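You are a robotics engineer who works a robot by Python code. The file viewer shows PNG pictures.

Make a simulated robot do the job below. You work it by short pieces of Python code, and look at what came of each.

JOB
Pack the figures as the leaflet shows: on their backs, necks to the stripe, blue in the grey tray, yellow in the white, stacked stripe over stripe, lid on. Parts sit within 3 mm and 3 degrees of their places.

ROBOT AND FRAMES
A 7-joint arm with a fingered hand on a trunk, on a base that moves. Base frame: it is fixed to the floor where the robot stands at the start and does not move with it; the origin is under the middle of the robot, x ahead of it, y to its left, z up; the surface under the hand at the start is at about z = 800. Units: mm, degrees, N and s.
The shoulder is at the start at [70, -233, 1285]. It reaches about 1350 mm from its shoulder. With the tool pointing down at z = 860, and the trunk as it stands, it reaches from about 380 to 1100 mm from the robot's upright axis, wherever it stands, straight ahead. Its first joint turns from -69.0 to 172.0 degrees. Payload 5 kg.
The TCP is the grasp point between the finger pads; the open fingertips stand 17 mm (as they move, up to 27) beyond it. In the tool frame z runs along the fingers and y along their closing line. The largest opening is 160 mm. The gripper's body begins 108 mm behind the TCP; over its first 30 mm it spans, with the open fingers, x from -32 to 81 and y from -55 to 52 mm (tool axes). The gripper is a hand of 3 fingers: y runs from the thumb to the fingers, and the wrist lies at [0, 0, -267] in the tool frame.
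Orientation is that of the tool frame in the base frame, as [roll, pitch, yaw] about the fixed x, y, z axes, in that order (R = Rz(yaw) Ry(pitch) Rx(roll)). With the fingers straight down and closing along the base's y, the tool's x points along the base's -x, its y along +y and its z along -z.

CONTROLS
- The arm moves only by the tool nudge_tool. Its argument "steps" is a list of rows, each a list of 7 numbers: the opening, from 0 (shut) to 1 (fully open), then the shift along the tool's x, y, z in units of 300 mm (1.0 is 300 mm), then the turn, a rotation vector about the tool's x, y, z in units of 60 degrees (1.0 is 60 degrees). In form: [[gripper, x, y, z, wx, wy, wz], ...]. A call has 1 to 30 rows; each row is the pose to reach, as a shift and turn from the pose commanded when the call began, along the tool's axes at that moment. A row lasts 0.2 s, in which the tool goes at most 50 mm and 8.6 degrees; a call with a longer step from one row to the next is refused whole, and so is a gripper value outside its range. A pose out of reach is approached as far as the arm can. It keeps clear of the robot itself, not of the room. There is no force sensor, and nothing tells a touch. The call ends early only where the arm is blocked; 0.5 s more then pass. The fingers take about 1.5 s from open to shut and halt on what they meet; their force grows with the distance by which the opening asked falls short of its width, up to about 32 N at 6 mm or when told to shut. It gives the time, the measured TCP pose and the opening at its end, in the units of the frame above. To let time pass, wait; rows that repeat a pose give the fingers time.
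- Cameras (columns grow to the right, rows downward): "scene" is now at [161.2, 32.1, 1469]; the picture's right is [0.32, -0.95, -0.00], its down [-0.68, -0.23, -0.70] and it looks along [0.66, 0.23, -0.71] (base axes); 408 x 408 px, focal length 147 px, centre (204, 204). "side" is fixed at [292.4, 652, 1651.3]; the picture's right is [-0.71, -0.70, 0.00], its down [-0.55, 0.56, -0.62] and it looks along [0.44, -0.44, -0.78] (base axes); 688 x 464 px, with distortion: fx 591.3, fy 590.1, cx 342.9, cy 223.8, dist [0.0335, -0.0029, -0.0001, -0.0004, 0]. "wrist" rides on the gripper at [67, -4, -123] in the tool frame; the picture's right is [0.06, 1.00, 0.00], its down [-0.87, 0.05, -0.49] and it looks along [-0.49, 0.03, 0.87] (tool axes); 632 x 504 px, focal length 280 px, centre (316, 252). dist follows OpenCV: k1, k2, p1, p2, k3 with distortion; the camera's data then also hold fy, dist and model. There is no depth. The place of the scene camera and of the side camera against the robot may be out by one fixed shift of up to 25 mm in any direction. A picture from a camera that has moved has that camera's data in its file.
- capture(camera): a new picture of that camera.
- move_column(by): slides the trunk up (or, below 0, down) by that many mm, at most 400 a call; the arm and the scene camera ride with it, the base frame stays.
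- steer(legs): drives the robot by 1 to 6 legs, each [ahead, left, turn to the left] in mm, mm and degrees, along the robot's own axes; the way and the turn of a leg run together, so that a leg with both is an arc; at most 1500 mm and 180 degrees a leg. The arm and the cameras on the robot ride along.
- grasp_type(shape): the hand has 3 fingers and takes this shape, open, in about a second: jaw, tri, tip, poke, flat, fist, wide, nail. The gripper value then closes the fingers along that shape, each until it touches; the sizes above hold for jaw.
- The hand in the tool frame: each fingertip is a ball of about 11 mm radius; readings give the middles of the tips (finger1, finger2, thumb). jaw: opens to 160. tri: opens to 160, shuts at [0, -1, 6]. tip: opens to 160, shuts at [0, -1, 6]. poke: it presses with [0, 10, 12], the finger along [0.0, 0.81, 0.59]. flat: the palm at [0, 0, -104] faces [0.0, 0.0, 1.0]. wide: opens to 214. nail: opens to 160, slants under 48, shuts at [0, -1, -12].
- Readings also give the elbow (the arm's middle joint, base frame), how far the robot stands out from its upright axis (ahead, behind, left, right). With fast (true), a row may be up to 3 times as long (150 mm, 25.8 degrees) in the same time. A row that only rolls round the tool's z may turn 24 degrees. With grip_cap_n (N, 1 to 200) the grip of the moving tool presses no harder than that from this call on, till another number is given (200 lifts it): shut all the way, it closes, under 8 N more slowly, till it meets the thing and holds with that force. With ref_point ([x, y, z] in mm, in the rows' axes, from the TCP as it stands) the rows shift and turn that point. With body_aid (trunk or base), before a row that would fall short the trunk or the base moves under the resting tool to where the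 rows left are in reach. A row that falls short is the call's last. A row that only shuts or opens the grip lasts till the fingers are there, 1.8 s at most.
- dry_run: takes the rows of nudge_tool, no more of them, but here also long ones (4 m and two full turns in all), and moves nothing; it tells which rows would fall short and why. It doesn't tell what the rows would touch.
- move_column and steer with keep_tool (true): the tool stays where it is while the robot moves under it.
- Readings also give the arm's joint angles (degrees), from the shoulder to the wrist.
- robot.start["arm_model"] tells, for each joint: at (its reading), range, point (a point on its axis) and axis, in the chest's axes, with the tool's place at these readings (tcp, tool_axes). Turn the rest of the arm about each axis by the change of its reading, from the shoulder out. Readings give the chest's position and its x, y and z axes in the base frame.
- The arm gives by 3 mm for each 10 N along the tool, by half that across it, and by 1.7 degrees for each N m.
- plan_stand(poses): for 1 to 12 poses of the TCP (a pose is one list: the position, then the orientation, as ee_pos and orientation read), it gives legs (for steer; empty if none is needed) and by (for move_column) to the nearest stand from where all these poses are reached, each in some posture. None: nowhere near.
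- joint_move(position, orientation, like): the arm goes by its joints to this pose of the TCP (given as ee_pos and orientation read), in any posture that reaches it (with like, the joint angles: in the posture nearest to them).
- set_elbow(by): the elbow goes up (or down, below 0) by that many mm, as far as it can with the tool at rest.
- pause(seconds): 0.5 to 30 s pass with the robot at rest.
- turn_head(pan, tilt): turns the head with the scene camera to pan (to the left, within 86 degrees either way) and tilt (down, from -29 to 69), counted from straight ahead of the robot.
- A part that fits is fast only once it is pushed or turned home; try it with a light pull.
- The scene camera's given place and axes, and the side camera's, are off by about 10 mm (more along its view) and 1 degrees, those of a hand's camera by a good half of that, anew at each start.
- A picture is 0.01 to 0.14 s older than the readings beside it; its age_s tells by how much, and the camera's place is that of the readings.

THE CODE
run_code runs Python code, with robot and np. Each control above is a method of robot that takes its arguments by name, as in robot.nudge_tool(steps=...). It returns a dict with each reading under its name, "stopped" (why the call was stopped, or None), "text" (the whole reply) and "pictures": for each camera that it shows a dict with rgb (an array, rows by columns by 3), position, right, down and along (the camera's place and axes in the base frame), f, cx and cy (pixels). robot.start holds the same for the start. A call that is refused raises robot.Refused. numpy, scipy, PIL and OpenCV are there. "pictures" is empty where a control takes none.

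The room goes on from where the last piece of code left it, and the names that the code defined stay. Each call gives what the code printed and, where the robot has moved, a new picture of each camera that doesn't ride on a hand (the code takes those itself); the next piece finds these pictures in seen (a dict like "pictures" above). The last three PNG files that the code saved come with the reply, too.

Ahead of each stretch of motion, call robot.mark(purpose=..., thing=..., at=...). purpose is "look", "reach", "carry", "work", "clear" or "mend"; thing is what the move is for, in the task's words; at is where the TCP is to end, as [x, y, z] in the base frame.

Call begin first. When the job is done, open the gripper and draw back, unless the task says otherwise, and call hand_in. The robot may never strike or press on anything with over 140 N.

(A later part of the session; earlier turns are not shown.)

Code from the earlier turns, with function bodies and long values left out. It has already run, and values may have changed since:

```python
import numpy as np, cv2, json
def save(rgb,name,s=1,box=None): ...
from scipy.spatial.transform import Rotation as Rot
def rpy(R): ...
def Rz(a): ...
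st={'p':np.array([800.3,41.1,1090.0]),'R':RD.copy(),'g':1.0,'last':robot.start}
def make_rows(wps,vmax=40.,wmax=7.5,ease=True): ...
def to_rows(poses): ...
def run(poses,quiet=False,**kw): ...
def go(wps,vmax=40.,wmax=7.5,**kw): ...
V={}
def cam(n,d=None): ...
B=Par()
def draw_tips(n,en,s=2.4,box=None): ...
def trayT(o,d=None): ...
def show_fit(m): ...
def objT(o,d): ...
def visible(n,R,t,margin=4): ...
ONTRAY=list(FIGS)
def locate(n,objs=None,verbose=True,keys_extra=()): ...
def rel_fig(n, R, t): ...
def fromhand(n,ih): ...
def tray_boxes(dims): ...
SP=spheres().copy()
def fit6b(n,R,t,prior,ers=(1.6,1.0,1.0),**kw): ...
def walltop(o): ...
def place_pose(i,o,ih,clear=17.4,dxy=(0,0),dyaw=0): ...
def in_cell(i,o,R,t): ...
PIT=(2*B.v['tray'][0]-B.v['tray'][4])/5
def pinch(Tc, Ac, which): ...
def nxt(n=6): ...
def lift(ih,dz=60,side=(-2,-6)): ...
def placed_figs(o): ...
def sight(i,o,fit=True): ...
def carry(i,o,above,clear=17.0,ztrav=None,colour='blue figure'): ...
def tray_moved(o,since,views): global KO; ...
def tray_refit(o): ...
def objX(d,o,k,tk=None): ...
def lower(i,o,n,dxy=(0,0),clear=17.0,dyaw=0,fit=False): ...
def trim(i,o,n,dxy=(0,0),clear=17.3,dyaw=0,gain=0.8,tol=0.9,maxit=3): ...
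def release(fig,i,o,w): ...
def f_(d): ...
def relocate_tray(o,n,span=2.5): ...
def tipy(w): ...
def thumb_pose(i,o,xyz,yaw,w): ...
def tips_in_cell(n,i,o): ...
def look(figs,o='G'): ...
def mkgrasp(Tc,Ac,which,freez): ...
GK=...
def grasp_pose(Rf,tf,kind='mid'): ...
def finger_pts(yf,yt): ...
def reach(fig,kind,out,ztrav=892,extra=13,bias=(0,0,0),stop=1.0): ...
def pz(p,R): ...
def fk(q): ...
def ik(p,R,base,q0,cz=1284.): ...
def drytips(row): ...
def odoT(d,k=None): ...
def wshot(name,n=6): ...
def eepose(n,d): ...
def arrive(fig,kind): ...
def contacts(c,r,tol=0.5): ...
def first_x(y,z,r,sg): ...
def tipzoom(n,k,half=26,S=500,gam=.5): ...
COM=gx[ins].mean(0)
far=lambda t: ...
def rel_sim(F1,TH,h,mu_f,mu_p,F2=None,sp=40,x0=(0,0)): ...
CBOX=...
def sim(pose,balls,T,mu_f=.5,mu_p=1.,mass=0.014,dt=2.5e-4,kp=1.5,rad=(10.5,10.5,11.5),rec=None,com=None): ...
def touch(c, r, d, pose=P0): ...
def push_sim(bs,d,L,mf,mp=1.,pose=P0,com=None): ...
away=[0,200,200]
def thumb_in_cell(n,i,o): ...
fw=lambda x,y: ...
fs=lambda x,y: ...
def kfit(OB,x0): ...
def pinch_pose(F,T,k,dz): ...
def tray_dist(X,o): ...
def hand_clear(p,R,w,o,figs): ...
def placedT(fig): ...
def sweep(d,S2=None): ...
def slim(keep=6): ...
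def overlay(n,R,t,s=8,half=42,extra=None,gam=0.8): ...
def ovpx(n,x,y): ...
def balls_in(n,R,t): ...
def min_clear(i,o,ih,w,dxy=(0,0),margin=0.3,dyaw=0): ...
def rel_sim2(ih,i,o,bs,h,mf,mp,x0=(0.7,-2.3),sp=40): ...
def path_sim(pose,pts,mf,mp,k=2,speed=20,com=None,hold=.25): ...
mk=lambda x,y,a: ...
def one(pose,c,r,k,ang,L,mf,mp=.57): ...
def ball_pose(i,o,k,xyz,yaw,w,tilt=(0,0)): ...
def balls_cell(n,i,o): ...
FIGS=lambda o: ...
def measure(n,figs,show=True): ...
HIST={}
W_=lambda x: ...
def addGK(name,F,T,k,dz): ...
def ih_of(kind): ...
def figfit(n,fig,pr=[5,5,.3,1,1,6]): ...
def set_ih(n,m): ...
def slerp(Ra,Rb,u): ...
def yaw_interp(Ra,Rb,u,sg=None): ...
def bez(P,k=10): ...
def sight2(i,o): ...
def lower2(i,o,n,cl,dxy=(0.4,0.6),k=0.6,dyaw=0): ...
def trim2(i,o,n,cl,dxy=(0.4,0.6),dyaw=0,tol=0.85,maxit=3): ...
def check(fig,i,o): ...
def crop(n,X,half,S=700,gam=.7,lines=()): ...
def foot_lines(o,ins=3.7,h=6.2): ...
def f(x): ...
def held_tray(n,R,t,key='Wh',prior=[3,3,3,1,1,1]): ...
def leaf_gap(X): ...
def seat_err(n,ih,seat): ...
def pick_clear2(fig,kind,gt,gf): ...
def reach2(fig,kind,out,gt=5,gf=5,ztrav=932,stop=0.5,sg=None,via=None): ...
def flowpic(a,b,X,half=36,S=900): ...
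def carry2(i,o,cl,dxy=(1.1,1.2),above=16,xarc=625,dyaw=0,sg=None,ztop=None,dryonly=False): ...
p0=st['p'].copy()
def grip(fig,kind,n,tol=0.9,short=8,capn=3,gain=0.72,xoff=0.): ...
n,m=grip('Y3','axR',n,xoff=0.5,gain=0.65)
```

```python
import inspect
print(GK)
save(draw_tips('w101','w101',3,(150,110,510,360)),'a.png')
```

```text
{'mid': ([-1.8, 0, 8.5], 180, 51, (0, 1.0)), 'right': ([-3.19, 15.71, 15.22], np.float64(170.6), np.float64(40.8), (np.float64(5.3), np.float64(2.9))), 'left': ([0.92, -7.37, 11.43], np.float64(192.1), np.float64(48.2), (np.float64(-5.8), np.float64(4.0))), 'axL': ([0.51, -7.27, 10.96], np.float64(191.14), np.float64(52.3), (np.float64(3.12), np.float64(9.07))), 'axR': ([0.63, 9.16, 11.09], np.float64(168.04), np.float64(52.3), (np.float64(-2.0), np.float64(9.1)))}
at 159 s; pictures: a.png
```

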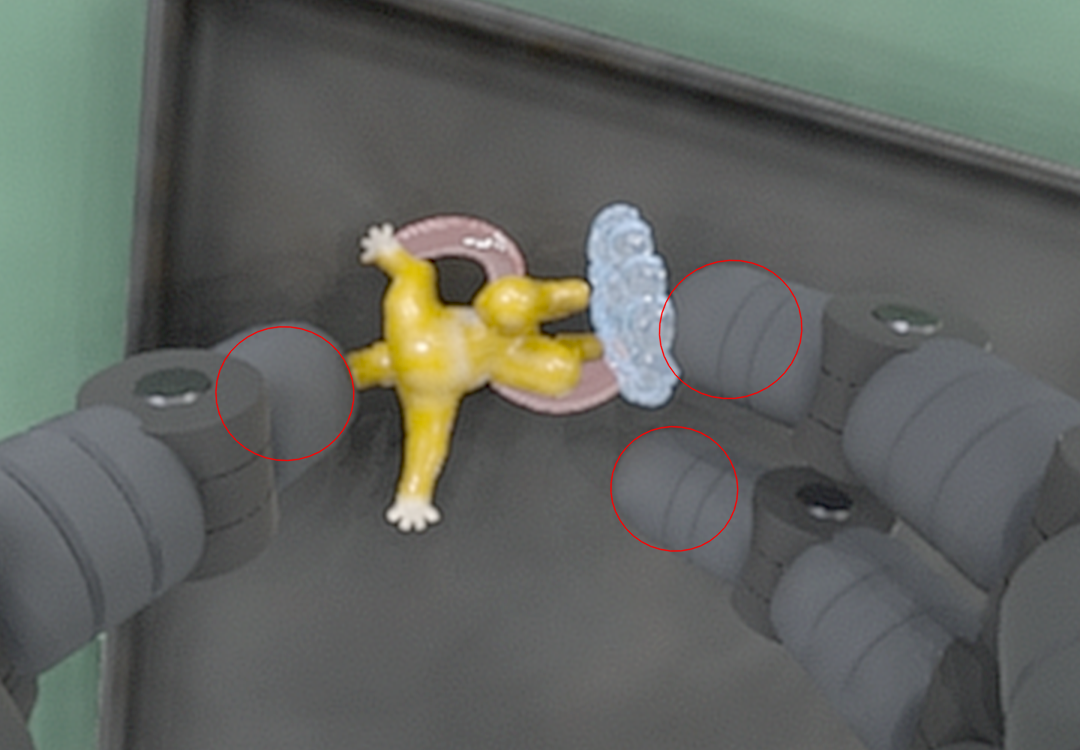

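```python
print(n, show_fit(m))
ONTRAY.remove('Y3'); IH=set_ih(n,m)
cl=min_clear(4,'W',IH,49,(1.6,0.3),dyaw=1.0); print('cl',cl)
ph,Rh=place_pose(4,'W',IH,cl if cl else 22,(1.6,0.3),1.0); print(ph)
robot.mark(purpose='carry',thing='yellow figure',at=ph.round(1).tolist())
p0=st['p'].copy(); r=go([(p0+[0,0,9],None,None,6)])
n=nxt(); m=fit6b(n,*fromhand(n,IH),[5,5,2,10,10,10]); print(show_fit(m)); print(rel_fig(n,m['R'],m['t']),balls_in(n,m['R'],m['t']),V[n]['width'])
save(draw_tips(n,n,3,(150,110,510,360)),'a.png')
```

```text
w101 t [664.62 294.15 819.59] rpy [  0.78   2.14 -64.78] sd [0.11 0.09 0.32 0.4  0.38 0.22] rel 0.029
cl None
[ 705.21 -112.58  892.81]
{'t': 159.5, 'ee_pos': [672.1, 296.3, 841.4], 'orientation': [171.2, -3.7, -168.0], 'width': 48.6, 'fingertips': [[15.0, 35.4, 5.9], [-14.6, 30.9, 6.3], [-0.1, -35.9, 4.2]], 'joint angles': [99.2, 24.8, -113.7, 125.4, -60.6, -0.2, 86.6], 'stopped': None}
err [ 1.16 -0.46 -0.23] [ 0.32 -0.06 -0.34]
t [664.61 294.38 829.84] rpy [  0.66   2.1  -64.8 ] sd [0.11 0.09 0.32 0.4  0.38 0.22] rel 0.029
(array([ 0.88,  8.89, 11.98]), array([ 6.55,  3.9 , 76.61])) [[-37.0, 2.4, 10.8], [-30.1, 31.5, 8.8], [34.8, 0.2, 3.3]] 48.6
at 159 s; pictures: scene, side, a.png
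```

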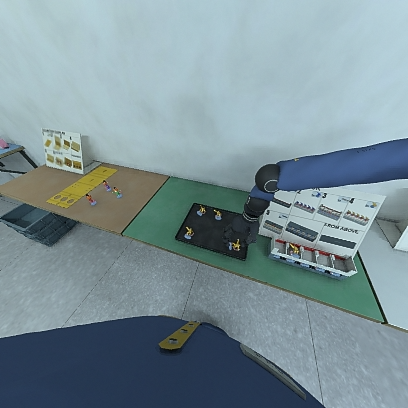

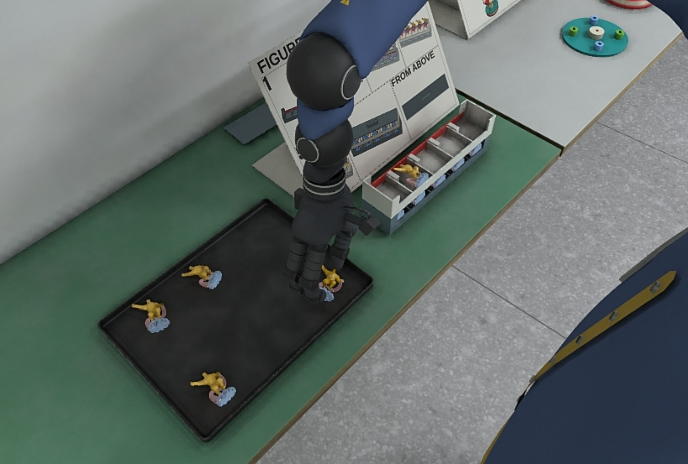

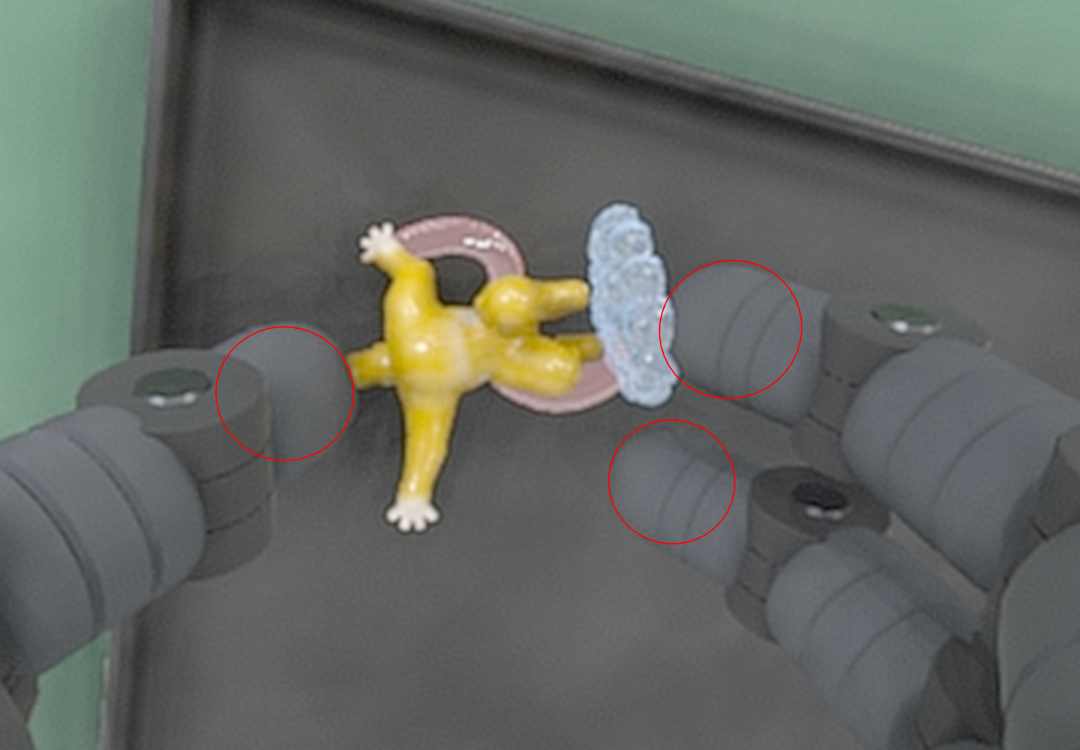

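```python
print(B.v['tray'])
IH=set_ih(n,m)
Rt,tt=trayT('W')
for dy in (0,1,2,3):
  for dyaw in (0,1.5):
    for cl in (21,22,23):
        ph,Rh=place_pose(4,'W',IH,cl,(1.6,dy),dyaw)
        yf,yt=tipy(48.6); bl=((np.array([[15,yf,6.2],[-15,yf,6.2],[0,-yt,4.6]])@Rh.T+ph-tt)@Rt-[0,-2*PIT,B.v['tray'][3]]).round(1)
        print(dy,dyaw,cl,[hand_clear(ph,Rh,w,'W',{})['tray'] for w in (48.6,54,60)], bl.tolist() if cl==22 else '', in_cell(4,'W',Rh@IH[0],Rh@IH[1]+ph)[0])
```

```text
[146.16  34.24  45.88  18.25   3.13  18.84  22.05   9.4   20.5 ]
0 0 21 [[-0.5, 4.4, -1.9], [0.3, 4.7, -1.2], [1.8, 5.4, 0.2]]  [ 2.9  -2.8   8.96]
0 0 22 [[-0.5, 5.3, -1.9], [0.3, 5.7, -1.2], [1.8, 6.4, 0.2]] [[-33.7, -1.1, 22.2], [-27.3, 28.2, 20.2], [37.8, -2.1, 12.0]] [ 2.9  -2.8   9.96]
0 0 23 [[-0.5, 6.3, -1.9], [0.3, 6.7, -1.2], [1.8, 7.4, 0.2]]  [ 2.9  -2.8  10.96]
0 1.5 21 [[-1.5, 4.2, -1.0], [-0.7, 4.7, -0.4], [0.8, 5.7, 1.0]]  [ 2.9  -2.8   8.96]
0 1.5 22 [[-1.5, 5.2, -1.0], [-0.7, 5.7, -0.4], [0.8, 6.7, 1.0]] [[-33.8, -2.0, 22.2], [-28.1, 27.4, 20.2], [37.8, -1.2, 12.0]] [ 2.9  -2.8   9.96]
0 1.5 23 [[-1.5, 6.2, -1.0], [-0.7, 6.7, -0.4], [0.8, 7.6, 1.0]]  [ 2.9  -2.8  10.96]
1 0 21 [[0.5, 4.4, -0.9], [1.3, 4.7, -0.4], [2.7, 5.4, 0.9]]  [ 2.9  -1.8   8.96]
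1 0 22 [[0.5, 5.3, -0.9], [1.3, 5.7, -0.4], [2.7, 6.4, 0.9]] [[-33.7, -0.1, 22.2], [-27.3, 29.2, 20.2], [37.8, -1.1, 12.0]] [ 2.9  -1.8   9.96]
1 0 23 [[0.5, 6.3, -0.9], [1.3, 6.7, -0.4], [2.7, 7.4, 0.9]]  [ 2.9  -1.8  10.96]
1 1.5 21 [[-0.5, 4.2, -0.3], [0.3, 4.7, 0.4], [1.7, 5.7, 1.7]]  [ 2.9  -1.8   8.96]
1 1.5 22 [[-0.5, 5.2, -0.1], [0.3, 5.7, 0.5], [1.7, 6.7, 1.7]] [[-33.8, -1.0, 22.2], [-28.1, 28.4, 20.2], [37.8, -0.2, 12.0]] [ 2.9  -1.8   9.96]
1 1.5 23 [[-0.5, 6.2, -0.1], [0.3, 6.7, 0.5], [1.7, 7.6, 1.7]]  [ 2.9  -1.8  10.96]
2 0 21 [[1.5, 4.4, -0.3], [2.3, 4.7, 0.4], [3.6, 5.4, 1.7]]  [ 2.9  -0.8   8.96]
2 0 22 [[1.5, 5.3, 0.0], [2.3, 5.7, 0.5], [3.6, 6.4, 1.7]] [[-33.7, 0.9, 22.2], [-27.3, 30.2, 20.2], [37.8, -0.1, 12.0]] [ 2.9  -0.8   9.96]
2 0 23 [[1.5, 6.3, 0.0], [2.3, 6.7, 0.5], [3.6, 7.4, 1.7]]  [ 2.9  -0.8  10.96]
2 1.5 21 [[0.5, 4.2, -0.3], [1.3, 4.7, 0.4], [2.6, 5.7, 1.7]]  [ 2.9  -0.8   8.96]
2 1.5 22 [[0.5, 5.2, 0.6], [1.3, 5.7, 1.2], [2.6, 6.7, 2.5]] [[-33.8, -0.0, 22.2], [-28.1, 29.4, 20.2], [37.8, 0.8, 12.0]] [ 2.9  -0.8   9.96]
2 1.5 23 [[0.5, 6.2, 0.9], [1.3, 6.7, 1.4], [2.6, 7.6, 2.5]]  [ 2.9  -0.8  10.96]
3 0 21 [[2.5, 4.4, -0.3], [3.3, 4.7, 0.4], [4.6, 5.4, 1.7]]  [2.9  0.2  8.96]
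3 0 22 [[2.5, 5.3, 0.6], [3.3, 5.7, 1.3], [4.6, 6.4, 2.4]] [[-33.7, 1.9, 22.2], [-27.3, 31.2, 20.2], [37.8, 0.9, 12.0]] [2.9  0.2  9.96]
3 0 23 [[2.5, 6.3, 1.0], [3.3, 6.7, 1.4], [4.6, 7.4, 2.4]]  [ 2.9   0.2  10.96]
3 1.5 21 [[1.5, 4.2, -0.3], [2.2, 4.7, 0.4], [3.6, 5.7, 1.7]]  [2.9  0.2  8.96]
3 1.5 22 [[1.5, 5.2, 0.6], [2.2, 5.7, 1.2], [3.6, 6.7, 2.5]] [[-33.8, 1.0, 22.2], [-28.1, 30.4, 20.2], [37.8, 1.8, 12.0]] [2.9  0.2  9.96]
3 1.5 23 [[1.5, 6.2, 1.6], [2.2, 6.7, 2.1], [3.6, 7.6, 3.3]]  [ 2.9   0.2  10.96]
at 159 s; pictures: none, as the robot has not moved
```

```python
print(HIST.get('B3'))
p0=st['p'].copy(); 
def carry3(i,o,cl,dxy,above,dyaw=0,xarc=625,pre=None,sg=None,dryonly=False,ztop=None):
    ph,Rh=place_pose(i,o,IH,cl,dxy,dyaw); p0=st['p'].copy(); R0=st['R'].copy(); zt=(walltop(o)+68) if ztop is None else ztop; e=np.r_[ph[0]-8,ph[1],zt]
    wps=[]; a=p0
    if pre is not None:
        a=p0+pre; wps.append((a,None,None,26))
    wps+=[(q,yaw_interp(R0,Rh,min(1,u*1.05),sg),None,42) for q,u in bez([a,[xarc+25,a[1]*.7+e[1]*.3,max(zt,a[2])+25],[xarc-25,e[1]+10,zt+8],e])]
    wps+=[(ph+[-1,0,max(above+6,zt-ph[2]-10)],Rh,None,20),(ph+[0,0,above],Rh,None,14)]
    poses=make_rows(wps,45,8.2); dr=robot.dry_run(steps=to_rows([poses[int(j)] for j in np.linspace(0,len(poses)-1,min(30,len(poses)))]))['text']
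    fp=np.vstack([finger_pts(*tipy(48))[:,:4],np.c_[SP[:,:3]@IH[0].T+IH[1],SP[:,3]]]); gaps=[(tray_dist(fp[:,:3]@R.T+q,o)-fp[:,3]).min() for q,R,g in poses]
    print(len(poses),dr.split('\n')[0],'gaps',np.round(gaps,1))
    if dryonly: return poses
    assert dr.startswith('every row'),dr; assert min(gaps)>2.5
    run(poses); return sight2(i,o)
ps=carry3(4,'W',22,(1.0,3.5),30,1.2,pre=np.array([-3,-6,55.]),dryonly=True)
print(np.array([p for p,R,g in ps]).round(0).tolist())
```

```text
None
15 every row is in reach gaps [60.  62.  61.9 46.6 22.1 11.5 27.  46.2 49.6 50.4 50.3 30.7 15.7  8.2  6.1]
[[670.0, 295.0, 854.0], [669.0, 293.0, 879.0], [666.0, 279.0, 902.0], [660.0, 242.0, 917.0], [655.0, 203.0, 928.0], [649.0, 163.0, 935.0], [645.0, 122.0, 940.0], [641.0, 82.0, 944.0], [639.0, 41.0, 946.0], [640.0, 0.0, 947.0], [644.0, -41.0, 946.0], [657.0, -78.0, 944.0], [680.0, -103.0, 940.0], [703.0, -109.0, 930.0], [705.0, -109.0, 923.0]]
at 159 s; pictures: scene, side
```

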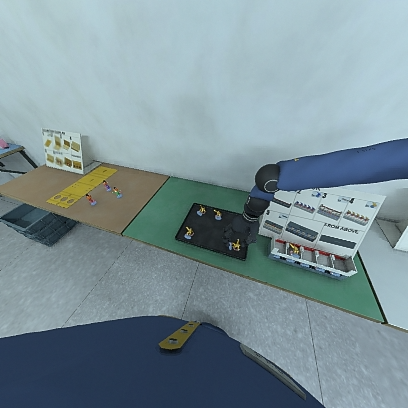

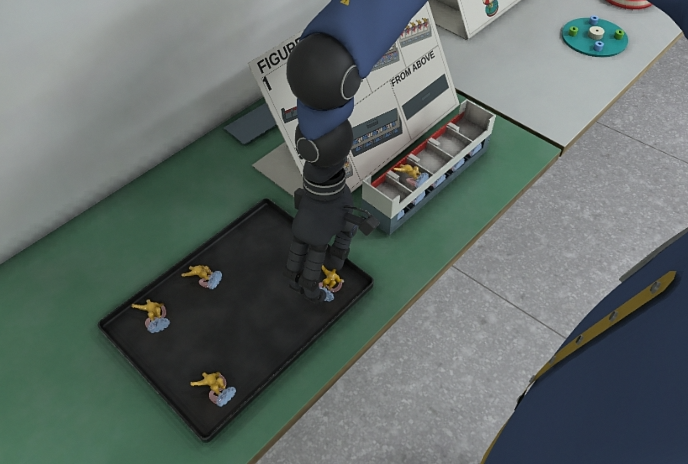

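```python
n,m=carry3(4,'W',22,(1.0,3.5),31,1.2,xarc=612,pre=np.array([-6,-5,68.]))
print(balls_cell(n,4,'W'))
```

```text
16 every row is in reach gaps [60.5 62.9 72.4 64.3 43.9 17.8 18.2 40.1 50.7 51.4 50.9 49.6 28.7 15.2  8.7  6.4]
{'t': 163.2, 'ee_pos': [704.3, -107.3, 921.6], 'orientation': [171.0, -3.9, -100.9], 'width': 48.5, 'fingertips': [[15.0, 35.4, 5.9], [-14.6, 30.9, 6.3], [-0.1, -35.9, 4.2]], 'joint angles': [119.2, 58.7, -129.1, 123.7, -77.4, 11.9, -18.3], 'stopped': None}
err [-0.22  2.02 -2.21] [-0.11  0.27  0.03]
w103 edges 258/259 cross 167 med 0.31 e_w103 [-0.57  0.28  0.42  0.02  0.01  0.  ] tcp [ 703.25 -107.49  922.38]
IH (array([ 0.98,  2.53, 39.54]), array([-0.06,  0.27,  1.24])) fit (array([ 0.82,  2.93, 38.72]), array([1.  , 2.32, 1.86])) rel 0.035 [[-36.9, 1.9, 11.7], [-30.1, 31.0, 9.4], [34.9, -0.0, 4.1]] {'tray': [14.8, 34.9, 8.7]}
[[-35.6   3.5  51.9]
 [-29.8  32.8  49.9]
 [ 35.8   4.   41.5]]
at 163 s; pictures: scene, side, a.png
```

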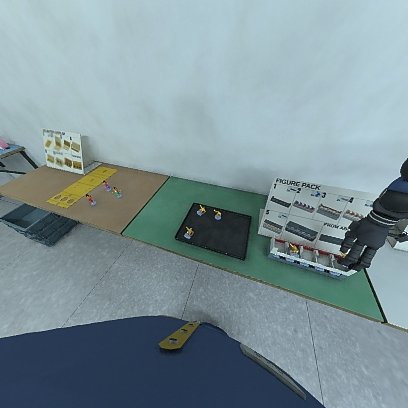

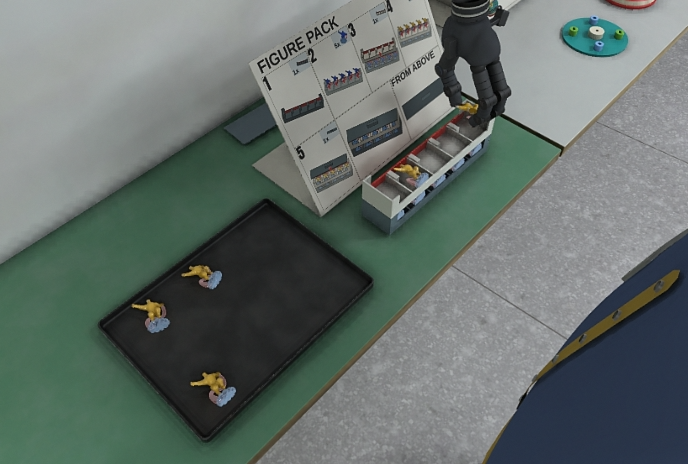

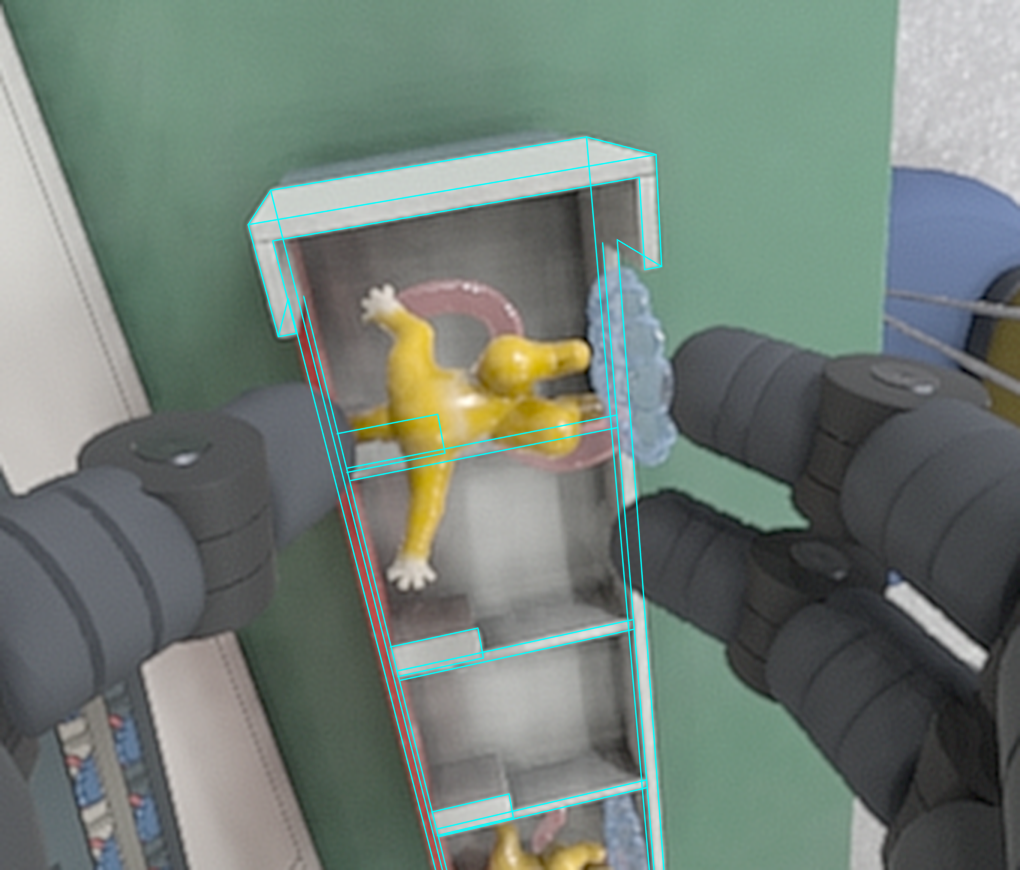

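```python
n,m=lower2(4,'W',n,22,(1.0,2.7),0.6,1.0); print(balls_cell(n,4,'W'))
```

```text
{'t': 164.8, 'ee_pos': [705.6, -112.0, 893.8], 'orientation': [171.6, -3.6, -100.9], 'width': 48.5, 'fingertips': [[15.0, 35.4, 5.9], [-14.6, 30.9, 6.3], [-0.1, -35.9, 4.2]], 'joint angles': [117.1, 58.9, -130.3, 123.1, -75.0, 9.2, -18.9], 'stopped': None}
err [ 0.28 -0.77 -0.02] [-0.   -0.1   0.31]
w104 edges 226/236 cross 132 med 0.32 e_w104 [-1.02  0.77  0.2  -0.    0.01  0.01] tcp [ 704.3  -110.58  893.85]
IH (array([ 2.14, -0.54, 10.98]), array([ 0.1 , -0.32,  1.23])) fit (array([ 1.92, -0.05, 10.31]), array([0.62, 2.51, 2.19])) rel 0.044 [[-37.0, 1.9, 11.0], [-29.9, 31.0, 9.2], [34.9, -0.3, 4.5]] {'tray': [1.0, 6.1, 0.8]}
[[-34.5   0.4  23. ]
 [-28.7  29.7  21.1]
 [ 37.    0.9  13.3]]
at 165 s; pictures: scene, side, a.png
```

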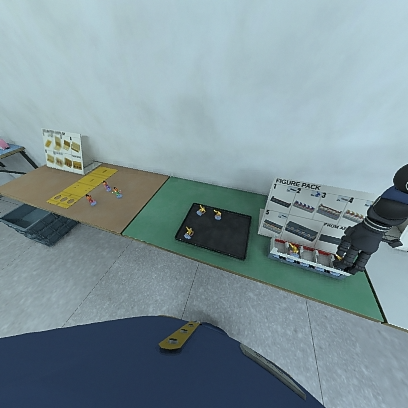

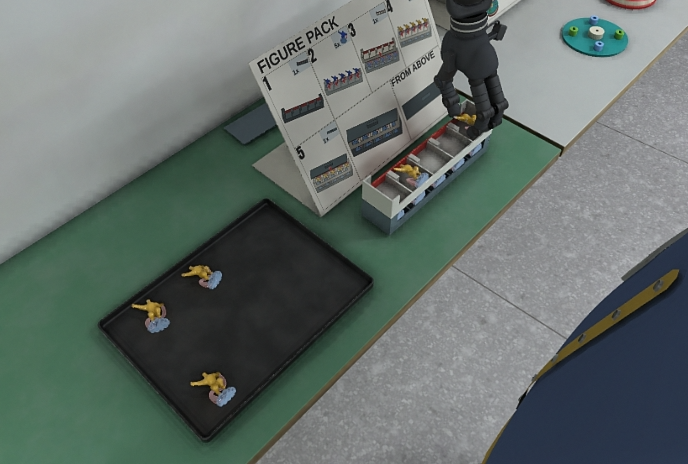

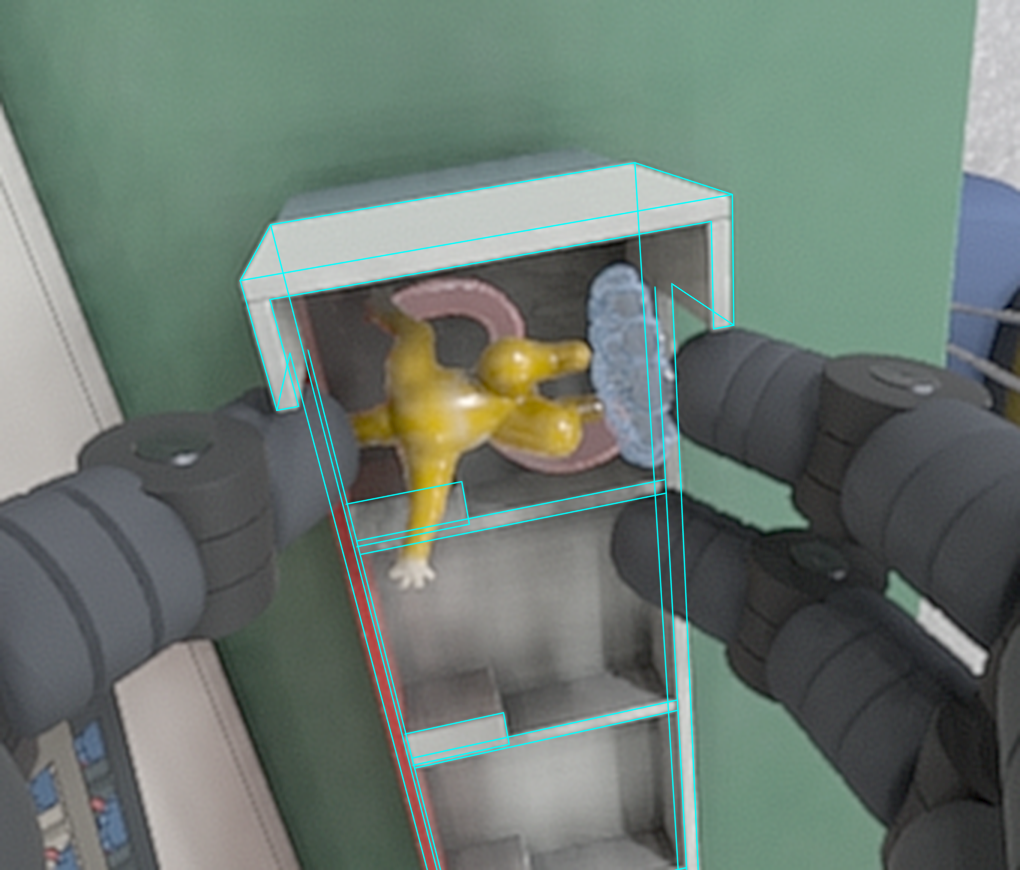

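```python
n,_=release('Y3',4,'W',60)
save(draw_tips(n,n,3,(150,90,510,380)),'a.png')
```

```text
{'t': 166.1, 'ee_pos': [705.2, -112.2, 893.5], 'orientation': [171.5, -3.6, -101.0], 'width': 60.3, 'fingertips': [[15.5, 40.6, 5.9], [-14.2, 40.1, 5.7], [0.3, -40.9, 4.1]], 'joint angles': [117.0, 58.9, -130.3, 123.1, -75.0, 9.2, -18.9], 'stopped': None}
err [-0.12 -0.97 -0.32] [ 0.02 -0.01  0.2 ]
w105 edges 240/245 cross 135 med 0.27 e_w105 [-1.12  0.81  0.15 -0.01  0.01  0.02] tcp [ 703.75 -110.77  893.53]
Y3 LIES [-0.73  0.84 -0.17] [-0.88  2.42  0.  ] yaw~-1.3 rel 0.039
hand (array([ 2.53,  8.05, 22.72]), array([ 8.53,  3.56, 78.75]))
at 166 s; pictures: scene, side, b.png, a.png
```

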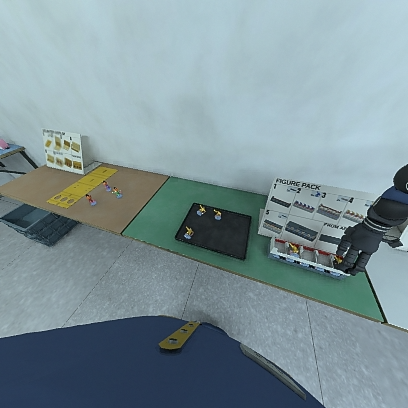

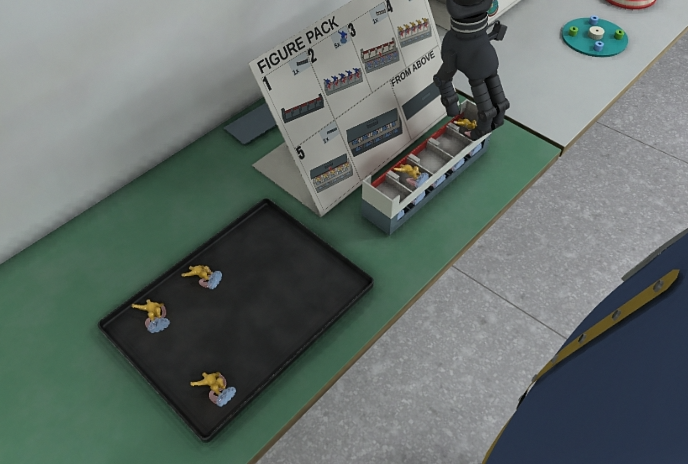

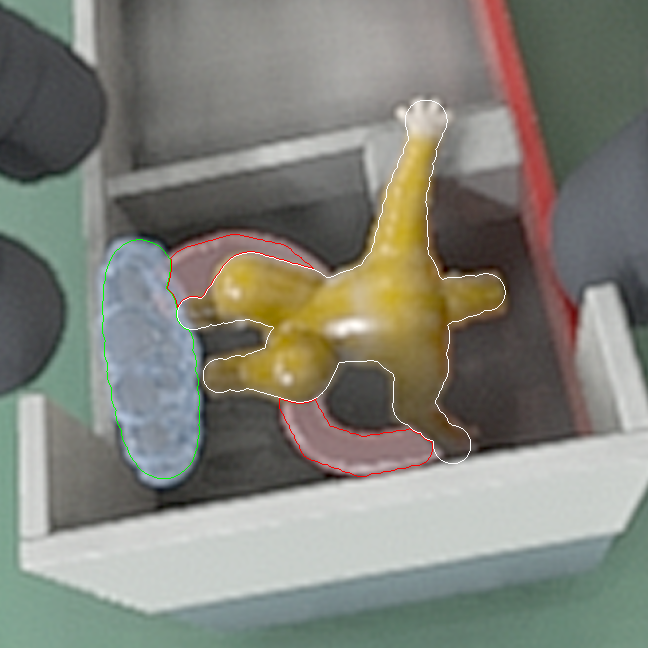

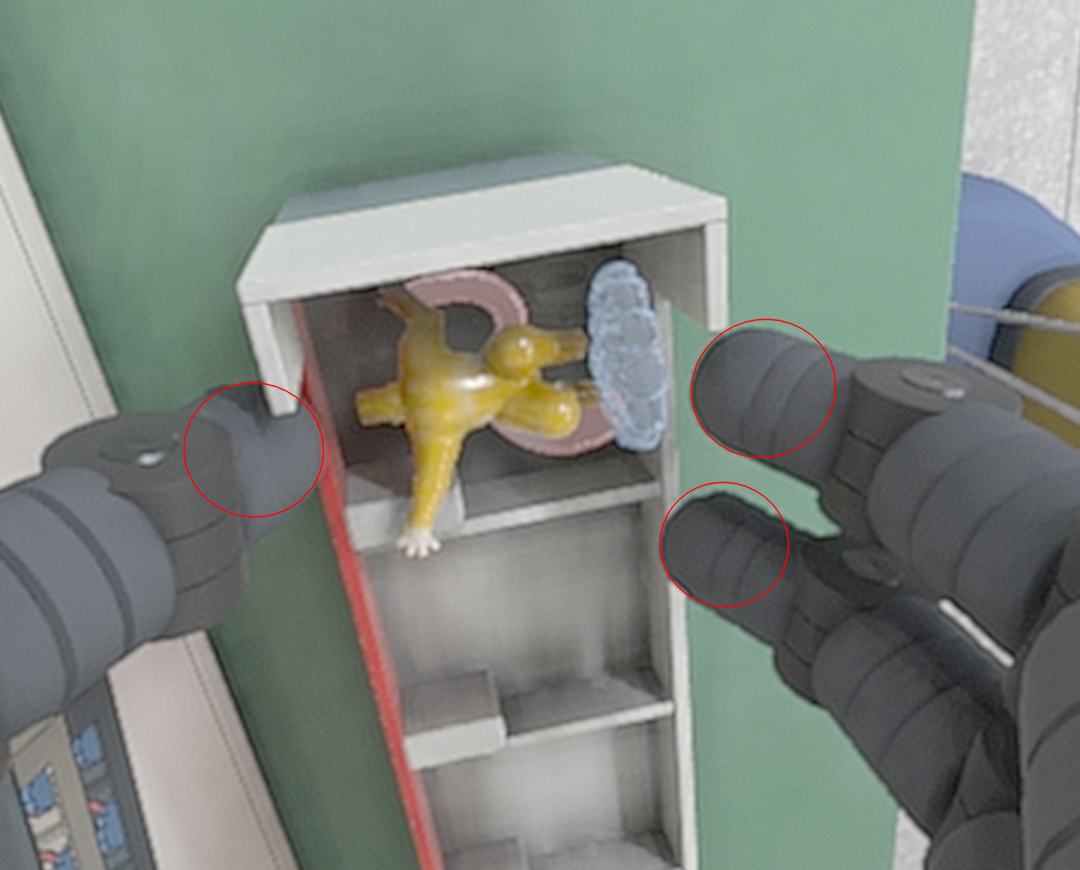

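```python
slim()
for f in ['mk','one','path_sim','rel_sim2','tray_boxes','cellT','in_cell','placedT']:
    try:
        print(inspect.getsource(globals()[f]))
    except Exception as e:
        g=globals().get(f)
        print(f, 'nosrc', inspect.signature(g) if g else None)
print(SP.shape, SP.min(0), SP.max(0))
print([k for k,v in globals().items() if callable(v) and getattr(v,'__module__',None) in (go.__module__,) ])
```

```text
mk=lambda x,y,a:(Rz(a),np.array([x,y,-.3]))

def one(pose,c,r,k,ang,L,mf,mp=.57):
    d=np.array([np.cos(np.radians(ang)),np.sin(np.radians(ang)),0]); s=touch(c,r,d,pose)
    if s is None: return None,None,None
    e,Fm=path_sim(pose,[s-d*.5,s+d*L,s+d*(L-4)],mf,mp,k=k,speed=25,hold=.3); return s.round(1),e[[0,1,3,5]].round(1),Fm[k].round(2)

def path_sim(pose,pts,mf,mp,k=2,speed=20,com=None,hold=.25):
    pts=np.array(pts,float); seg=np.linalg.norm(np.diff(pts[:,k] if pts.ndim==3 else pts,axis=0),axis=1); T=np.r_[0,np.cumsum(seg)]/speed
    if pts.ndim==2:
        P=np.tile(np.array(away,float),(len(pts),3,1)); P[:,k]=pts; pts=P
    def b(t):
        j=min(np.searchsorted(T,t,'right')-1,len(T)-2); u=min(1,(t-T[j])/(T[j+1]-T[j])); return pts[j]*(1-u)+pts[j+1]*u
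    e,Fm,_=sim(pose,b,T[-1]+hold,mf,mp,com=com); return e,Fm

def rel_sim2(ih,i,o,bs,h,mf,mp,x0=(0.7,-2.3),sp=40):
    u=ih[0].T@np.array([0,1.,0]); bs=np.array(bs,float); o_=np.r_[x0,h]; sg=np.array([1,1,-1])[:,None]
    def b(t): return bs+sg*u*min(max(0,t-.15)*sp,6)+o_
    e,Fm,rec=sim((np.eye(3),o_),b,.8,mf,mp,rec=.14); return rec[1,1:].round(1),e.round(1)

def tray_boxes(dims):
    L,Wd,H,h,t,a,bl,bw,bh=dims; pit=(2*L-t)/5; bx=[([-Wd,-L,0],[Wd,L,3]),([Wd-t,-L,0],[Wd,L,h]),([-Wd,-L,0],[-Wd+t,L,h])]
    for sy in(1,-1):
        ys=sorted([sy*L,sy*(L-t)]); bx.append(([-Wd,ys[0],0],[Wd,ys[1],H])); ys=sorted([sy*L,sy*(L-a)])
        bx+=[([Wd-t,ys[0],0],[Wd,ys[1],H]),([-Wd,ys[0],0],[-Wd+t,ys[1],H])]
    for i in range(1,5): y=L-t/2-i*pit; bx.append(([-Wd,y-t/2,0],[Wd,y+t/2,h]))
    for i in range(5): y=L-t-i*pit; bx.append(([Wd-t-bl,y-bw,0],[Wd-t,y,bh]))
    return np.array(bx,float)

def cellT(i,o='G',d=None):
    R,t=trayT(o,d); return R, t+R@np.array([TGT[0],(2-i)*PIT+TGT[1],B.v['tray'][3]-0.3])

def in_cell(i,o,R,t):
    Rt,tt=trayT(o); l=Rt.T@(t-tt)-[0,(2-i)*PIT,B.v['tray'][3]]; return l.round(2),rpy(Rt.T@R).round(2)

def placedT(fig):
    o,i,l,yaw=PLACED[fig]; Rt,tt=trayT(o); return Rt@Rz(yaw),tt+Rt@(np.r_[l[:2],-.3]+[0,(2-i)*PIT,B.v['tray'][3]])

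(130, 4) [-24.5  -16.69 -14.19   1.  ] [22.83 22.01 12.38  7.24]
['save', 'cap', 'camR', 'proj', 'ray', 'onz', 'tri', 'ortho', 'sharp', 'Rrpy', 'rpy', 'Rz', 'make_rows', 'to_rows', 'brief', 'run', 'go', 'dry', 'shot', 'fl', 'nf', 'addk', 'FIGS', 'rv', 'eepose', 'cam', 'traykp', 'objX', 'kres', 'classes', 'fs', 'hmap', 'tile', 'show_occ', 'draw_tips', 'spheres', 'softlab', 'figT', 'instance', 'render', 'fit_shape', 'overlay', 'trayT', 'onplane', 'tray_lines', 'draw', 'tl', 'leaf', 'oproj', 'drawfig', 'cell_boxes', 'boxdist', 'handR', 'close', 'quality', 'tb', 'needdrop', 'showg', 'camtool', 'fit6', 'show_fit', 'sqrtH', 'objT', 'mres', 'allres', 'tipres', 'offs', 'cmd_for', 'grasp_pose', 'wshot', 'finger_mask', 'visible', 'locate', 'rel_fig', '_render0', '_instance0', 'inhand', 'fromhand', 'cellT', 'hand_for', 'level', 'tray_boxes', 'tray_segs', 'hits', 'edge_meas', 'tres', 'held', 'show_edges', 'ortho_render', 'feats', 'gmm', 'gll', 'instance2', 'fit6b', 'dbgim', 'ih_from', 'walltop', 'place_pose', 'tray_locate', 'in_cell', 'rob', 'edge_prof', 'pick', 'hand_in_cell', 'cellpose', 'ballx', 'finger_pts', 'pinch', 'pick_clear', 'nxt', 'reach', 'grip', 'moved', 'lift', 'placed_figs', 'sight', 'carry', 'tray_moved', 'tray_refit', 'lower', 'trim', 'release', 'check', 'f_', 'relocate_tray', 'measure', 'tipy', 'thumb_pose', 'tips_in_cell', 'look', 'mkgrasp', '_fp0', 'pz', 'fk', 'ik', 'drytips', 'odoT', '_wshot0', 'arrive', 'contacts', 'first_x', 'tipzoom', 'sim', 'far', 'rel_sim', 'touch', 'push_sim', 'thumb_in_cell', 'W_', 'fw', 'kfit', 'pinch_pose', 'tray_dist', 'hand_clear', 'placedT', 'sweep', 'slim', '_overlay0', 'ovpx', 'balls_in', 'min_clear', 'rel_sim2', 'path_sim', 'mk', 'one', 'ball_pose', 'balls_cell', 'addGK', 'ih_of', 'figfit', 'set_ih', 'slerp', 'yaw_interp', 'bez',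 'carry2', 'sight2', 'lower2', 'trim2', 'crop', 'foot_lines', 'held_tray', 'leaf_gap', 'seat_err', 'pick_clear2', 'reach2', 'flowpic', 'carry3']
at 166 s; pictures: none, as the robot has not moved
```

```python
print(away)
from PIL import Image, ImageDraw
S_=12; im=Image.new('RGB',(1100,900),'white'); d=ImageDraw.Draw(im)
def P_(x,y): return (550+x*S_,450-y*S_)
for b in tray_boxes(B.v['tray']):
    lo=b[0]-[0,-2*PIT,0]; hi=b[1]-[0,-2*PIT,0]
    if hi[2]>4: d.rectangle([P_(lo[0],hi[1]),P_(hi[0],lo[1])],outline='gray' if hi[2]<30 else 'black',width=2)
for x,y,z,r in SP[np.argsort(SP[:,2]+SP[:,3])]:
    zt=z+r; c=int(np.clip(128+zt*7,0,255)); d.ellipse([P_(x-r-.73,y+r+.84),P_(x+r-.73,y-r+.84)],fill=(c,c,255-c),outline=None)
for gx in range(-40,41,10): d.line([P_(gx,-35),P_(gx,-33)],fill='red'); d.text(P_(gx,-35),str(gx),fill='red')
for gy in range(-30,31,10): d.line([P_(-44,gy),P_(-42,gy)],fill='red'); d.text(P_(-45,gy),str(gy),fill='red')
im.save('a.png')
top=SP[(SP[:,2]+SP[:,3])>6]; print(top.round(1).tolist())
```

```text
[0, 200, 200]
[[10.4, -0.4, 2.5, 7.2], [7.7, -0.5, 2.5, 6.8], [5.0, -0.6, 2.4, 6.4], [2.3, -0.6, 2.4, 5.9], [0.6, -0.1, 2.2, 5.6], [-1.1, 0.5, 2.0, 5.3], [11.2, 3.0, 2.9, 5.7], [12.0, 6.5, 3.4, 4.1], [12.6, 8.3, 4.4, 3.8], [13.2, 10.1, 5.3, 3.5], [13.8, 12.0, 6.3, 3.2], [14.4, 13.8, 7.3, 2.9], [15.3, 15.4, 8.3, 2.7], [16.3, 16.9, 9.2, 2.5], [17.2, 18.4, 10.1, 2.4], [18.2, 20.0, 11.1, 2.2], [18.5, 21.0, 11.7, 2.6], [18.8, 22.0, 12.4, 2.9], [11.3, -4.3, 0.9, 5.5], [-2.4, 2.9, 2.5, 4.7], [-3.9, 3.0, 4.3, 4.7], [-5.4, 3.1, 6.0, 4.6], [-6.9, 3.3, 7.8, 4.5], [-8.4, 3.4, 9.6, 4.4], [-10.5, 3.8, 6.9, 3.7], [-12.6, 4.1, 4.2, 3.1], [-3.2, -4.8, 3.6, 5.1], [-3.3, -5.7, 4.4, 4.9], [-3.4, -6.5, 5.2, 4.7], [-3.5, -7.4, 6.0, 4.5], [-3.6, -8.3, 6.8, 4.2], [-4.9, -7.8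, 5.9, 3.9], [-6.2, -7.4, 5.0, 3.6], [-7.5, -6.9, 4.1, 3.2], [-8.7, -6.4, 3.2, 2.9], [-14.6, -6.3, 4.0, 2.3], [-24.5, 11.9, 4.0, 3.8], [-24.5, 10.3, 6.2, 3.8], [-24.5, 8.2, 8.1, 3.8], [-24.5, 5.7, 9.6, 3.8], [-24.5, 2.9, 10.4, 3.8], [-24.5, 0.0, 10.7, 3.8], [-24.5, -2.9, 10.4, 3.8], [-24.5, -5.7, 9.6, 3.8], [-24.5, -8.2, 8.1, 3.8], [-24.5, -10.3, 6.2, 3.8], [-24.5, -11.8, 4.0, 3.8], [-24.5, 3.6, 4.5, 3.8], [-24.5, 0.0, 5.4, 3.8], [-24.5, -3.6, 4.5, 3.8]]
at 166 s; pictures: a.png
```

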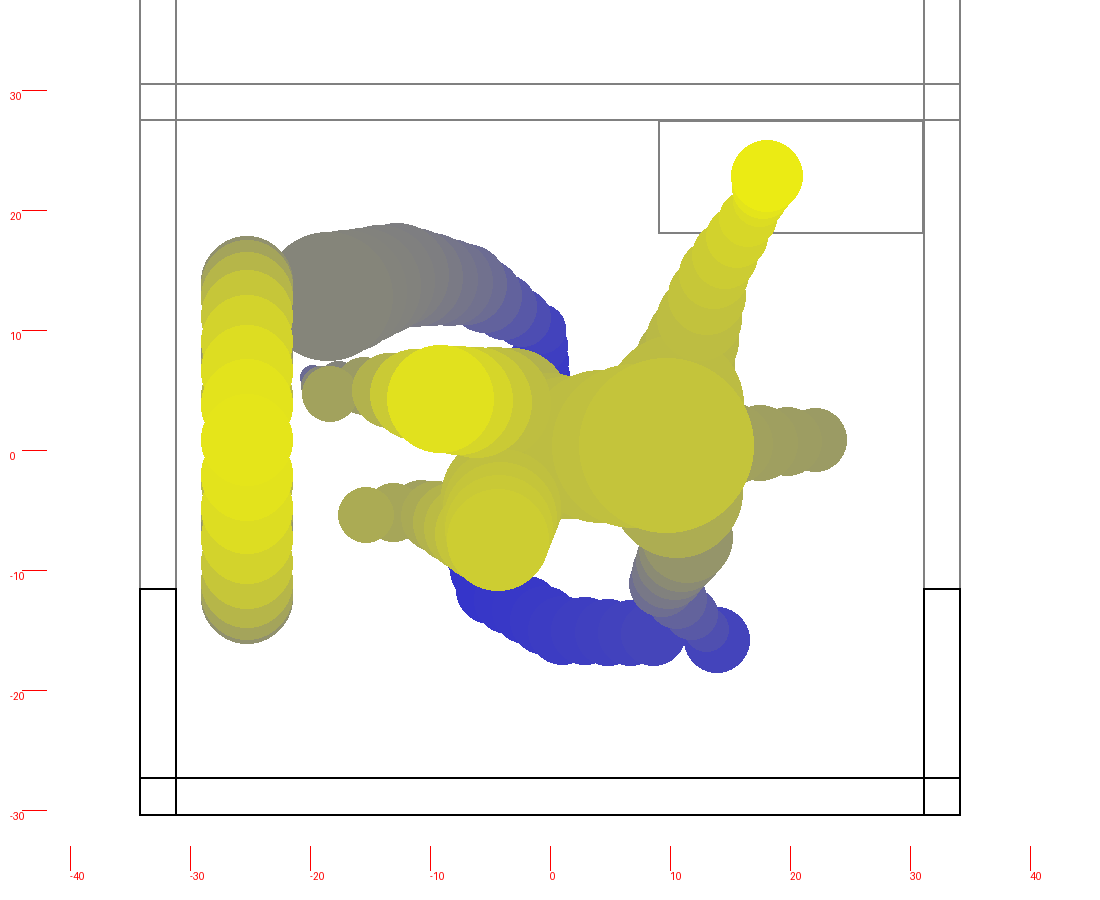

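```python
import time
print(COM, CBOX.round(1).tolist())
pose=mk(-.73,.84,-1.3)
t0=time.time()
for c in ([-35,16,12.5],[-33,20,12.5],[-30,23,12.5]):
    for ang in (-40,-55,-70):
        res=[one(pose,c,10.5,0,ang,4.,mf) for mf in (.3,.5)]
        print(c,ang,res[0][0],[ (r[1].tolist(),r[2]) for r in res],round(time.time()-t0))
```

```text
[-9.4   0.61 -0.46] [[[-99.0, -99.0, -40.0], [99.0, 99.0, -17.3]], [[31.0, -40.0, -20.0], [34.2, 40.0, 0.0]], [[-36.0, -40.0, -20.0], [-32.8, 40.0, 0.0]], [[-34.0, 27.4, -20.0], [34.0, 30.5, 0.0]], [[-34.0, -31.5, -20.0], [34.0, -28.4, 0.0]], [[9.0, 18.0, -20.0], [31.0, 27.4, 2.2]]]
[-35, 16, 12.5] -40 [-36.4  17.2  12.5] [([2.6, -1.3, 0.1, -0.2], np.float64(0.11)), ([2.5, -1.3, 0.1, -0.2], np.float64(0.16))] 3
[-35, 16, 12.5] -55 [-36.2  17.7  12.5] [([2.2, -1.0, 0.1, 1.9], np.float64(0.11)), ([2.1, -1.0, 0.1, 1.8], np.float64(0.14))] 7
[-35, 16, 12.5] -70 [-35.8  18.3  12.5] [([1.6, -0.6, 0.1, 3.9], np.float64(0.1)), ([1.5, -0.7, 0.1, 3.6], np.float64(0.14))] 10
[-33, 20, 12.5] -40 [-33.9  20.7  12.5] [([2.5, -1.5, 0.1, -0.7], np.float64(0.11)), ([2.4, -1.5, 0.1, -0.7], np.float64(0.16))] 13
[-33, 20, 12.5] -55 [-33.7  21.   12.5] [([2.2, -1.3, 0.1, 1.5], np.float64(0.11)), ([2.1, -1.2, 0.1, 1.3], np.float64(0.15))] 17
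[-33, 20, 12.5] -70 [-33.4  21.2  12.5] [([1.6, -0.8, 0.1, 3.4], np.float64(0.09)), ([1.5, -0.9, 0.1, 3.2], np.float64(0.13))] 20
[-30, 23, 12.5] -40 [-30.3  23.2  12.5] [([2.4, -1.7, 0.1, -1.1], np.float64(0.1)), ([2.3, -1.7, 0.1, -1.2], np.float64(0.15))] 23
[-30, 23, 12.5] -55 [-30.2  23.3  12.5] [([2.1, -1.5, 0.1, 1.0], np.float64(0.1)), ([2.0, -1.5, 0.1, 0.8], np.float64(0.14))] 26
[-30, 23, 12.5] -70 [-30.1  23.3  12.5] [([1.6, -1.1, 0.1, 3.0], np.float64(0.09)), ([1.5, -1.1, 0.1, 2.7], np.float64(0.13))] 29
at 166 s; pictures: none, as the robot has not moved
```

```python
for c,ang,L in (([-28,25,12.5],-58,4.3),([-26.5,26,12.5],-60,4.3),([-30,23,14.5],-57,4.3),([-28,24,14.5],-58,4.3),([-29,24,13],-57,4.3),([-29,24,13],-57,5.3)):
    res=[one(pose,c,10.5,0,ang,L,mf) for mf in (.3,.6)]
    print(c,ang,L,res[0][0],[ (r[1].tolist(),r[2]) for r in res])
Rt,tt=trayT('W')
for yaw in (0,-12,-20):
  for tilt in ((0,0),(0,-4),(8,-4),(-8,-4)):
    p,R=ball_pose(4,'W',0,[-29,24,13],yaw+90,70,tilt); yf,yt=tipy(70)
    bl=((np.array([[15,yf,6.2],[-15,yf,6.2],[0,-yt,4.6]])@R.T+p-tt)@Rt-[0,-2*PIT,B.v['tray'][3]]).round(1)
    print(yaw,tilt,rpy(R).round(0),bl.tolist(),hand_clear(p,R,70,'W',{'Y3':placedT('Y3')}))
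print(rpy(st['R']))
```

```text
[-28, 25, 12.5] -58 4.3 [-27.5  24.2  12.5] [([2.1, -1.8, 0.1, 1.2], np.float64(0.09)), ([1.8, -1.6, 0.1, 1.4], np.float64(0.13))]
[-26.5, 26, 12.5] -60 4.3 [-25.6  24.5  12.5] [([0.2, 0.2, 0.1, 5.7], np.float64(0.09)), ([-0.1, -0.2, 0.1, 4.3], np.float64(0.13))]
[-30, 23, 14.5] -57 4.3 [-29.5  22.2  14.5] [([2.3, -1.5, 0.1, 1.7], np.float64(0.1)), ([2.1, -1.5, 0.1, 1.5], np.float64(0.16))]
[-28, 24, 14.5] -58 4.3 [-27.3  22.9  14.5] [([2.2, -1.6, 0.1, 1.7], np.float64(0.09)), ([0.2, -0.4, 0.1, 4.7], np.float64(0.15))]
[-29, 24, 13] -57 4.3 [-28.7  23.5  13. ] [([2.2, -1.6, 0.1, 1.5], np.float64(0.09)), ([2.1, -1.6, 0.1, 1.3], np.float64(0.16))]
[-29, 24, 13] -57 5.3 [-28.7  23.5  13. ] [([2.9, -2.2, 0.1, 2.2], np.float64(0.09)), ([2.7, -2.1, 0.1, 2.1], np.float64(0.16))]
0 (0, 0) [180.   0. -90.] [[-29.0, 24.0, 13.0], [-29.0, 54.0, 13.0], [63.1, 39.0, 14.6]] {'tray': [-1.2, -1.2, 20.4], 'Y3': [0.0, 27.0, 32.6]}
0 (0, -4) [-176.    0.  -90.] [[-29.0, 24.0, 13.0], [-29.0, 54.0, 13.0], [62.8, 39.0, 21.0]] {'tray': [-1.2, -0.8, 23.5], 'Y3': [0.1, 27.0, 33.1]}
0 (8, -4) [-176.    8.  -89.] [[-29.0, 24.0, 13.0], [-29.1, 53.7, 17.2], [62.7, 38.2, 23.1]] {'tray': [-0.9, 1.6, 24.7], 'Y3': [0.0, 28.1, 33.2]}
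0 (-8, -4) [-176.   -8.  -90.] [[-29.0, 24.0, 13.0], [-28.9, 53.7, 8.8], [62.8, 39.5, 18.9]] {'tray': [-0.8, -1.7, 22.3], 'Y3': [0.1, 25.7, 33.0]}
-12 (0, 0) [-180.    0. -102.] [[-29.0, 24.0, 13.0], [-22.8, 53.3, 13.0], [64.2, 19.5, 14.6]] {'tray': [-1.2, 3.5, 21.4], 'Y3': [0.0, 26.2, 30.8]}
-12 (0, -4) [-176.    1. -102.] [[-29.0, 24.0, 13.0], [-22.8, 53.3, 13.4], [63.9, 19.5, 21.1]] {'tray': [-1.2, 4.4, 24.4], 'Y3': [0.1, 26.3, 31.3]}
-12 (8, -4) [-178.    9. -102.] [[-29.0, 24.0, 13.0], [-22.9, 53.0, 17.5], [63.9, 18.9, 20.4]] {'tray': [-1.2, 5.1, 24.1], 'Y3': [0.0, 27.4, 31.2]}
-12 (-8, -4) [-174.   -7. -102.] [[-29.0, 24.0, 13.0], [-22.6, 53.1, 9.4], [63.8, 20.2, 21.7]] {'tray': [-1.2, 1.8, 24.7], 'Y3': [0.1, 25.1, 31.4]}
-20 (0, 0) [-180.    0. -110.] [[-29.0, 24.0, 13.0], [-18.7, 52.2, 13.0], [62.7, 6.6, 14.6]] {'tray': [-1.2, 6.9, 20.0], 'Y3': [0.0, 25.5, 28.7]}
-20 (0, -4) [-176.    1. -110.] [[-29.0, 24.0, 13.0], [-18.8, 52.2, 13.7], [62.3, 6.6, 21.0]] {'tray': [-1.2, 7.6, 21.5], 'Y3': [0.1, 25.7, 30.8]}
-20 (8, -4) [-179.    9. -110.] [[-29.0, 24.0, 13.0], [-18.9, 51.9, 17.6], [62.4, 6.1, 18.5]] {'tray': [-1.2, 8.3, 21.3], 'Y3': [0.0, 26.7, 29.8]}
-20 (-8, -4) [-173.   -6. -110.] [[-29.0, 24.0, 13.0], [-18.6, 52.0, 9.8], [62.3, 7.4, 23.4]] {'tray': [-1.2, 5.0, 21.9], 'Y3': [0.1, 24.5, 32.0]}
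[ 171.5    -3.62 -101.2 ]
at 166 s; pictures: none, as the robot has not moved
```

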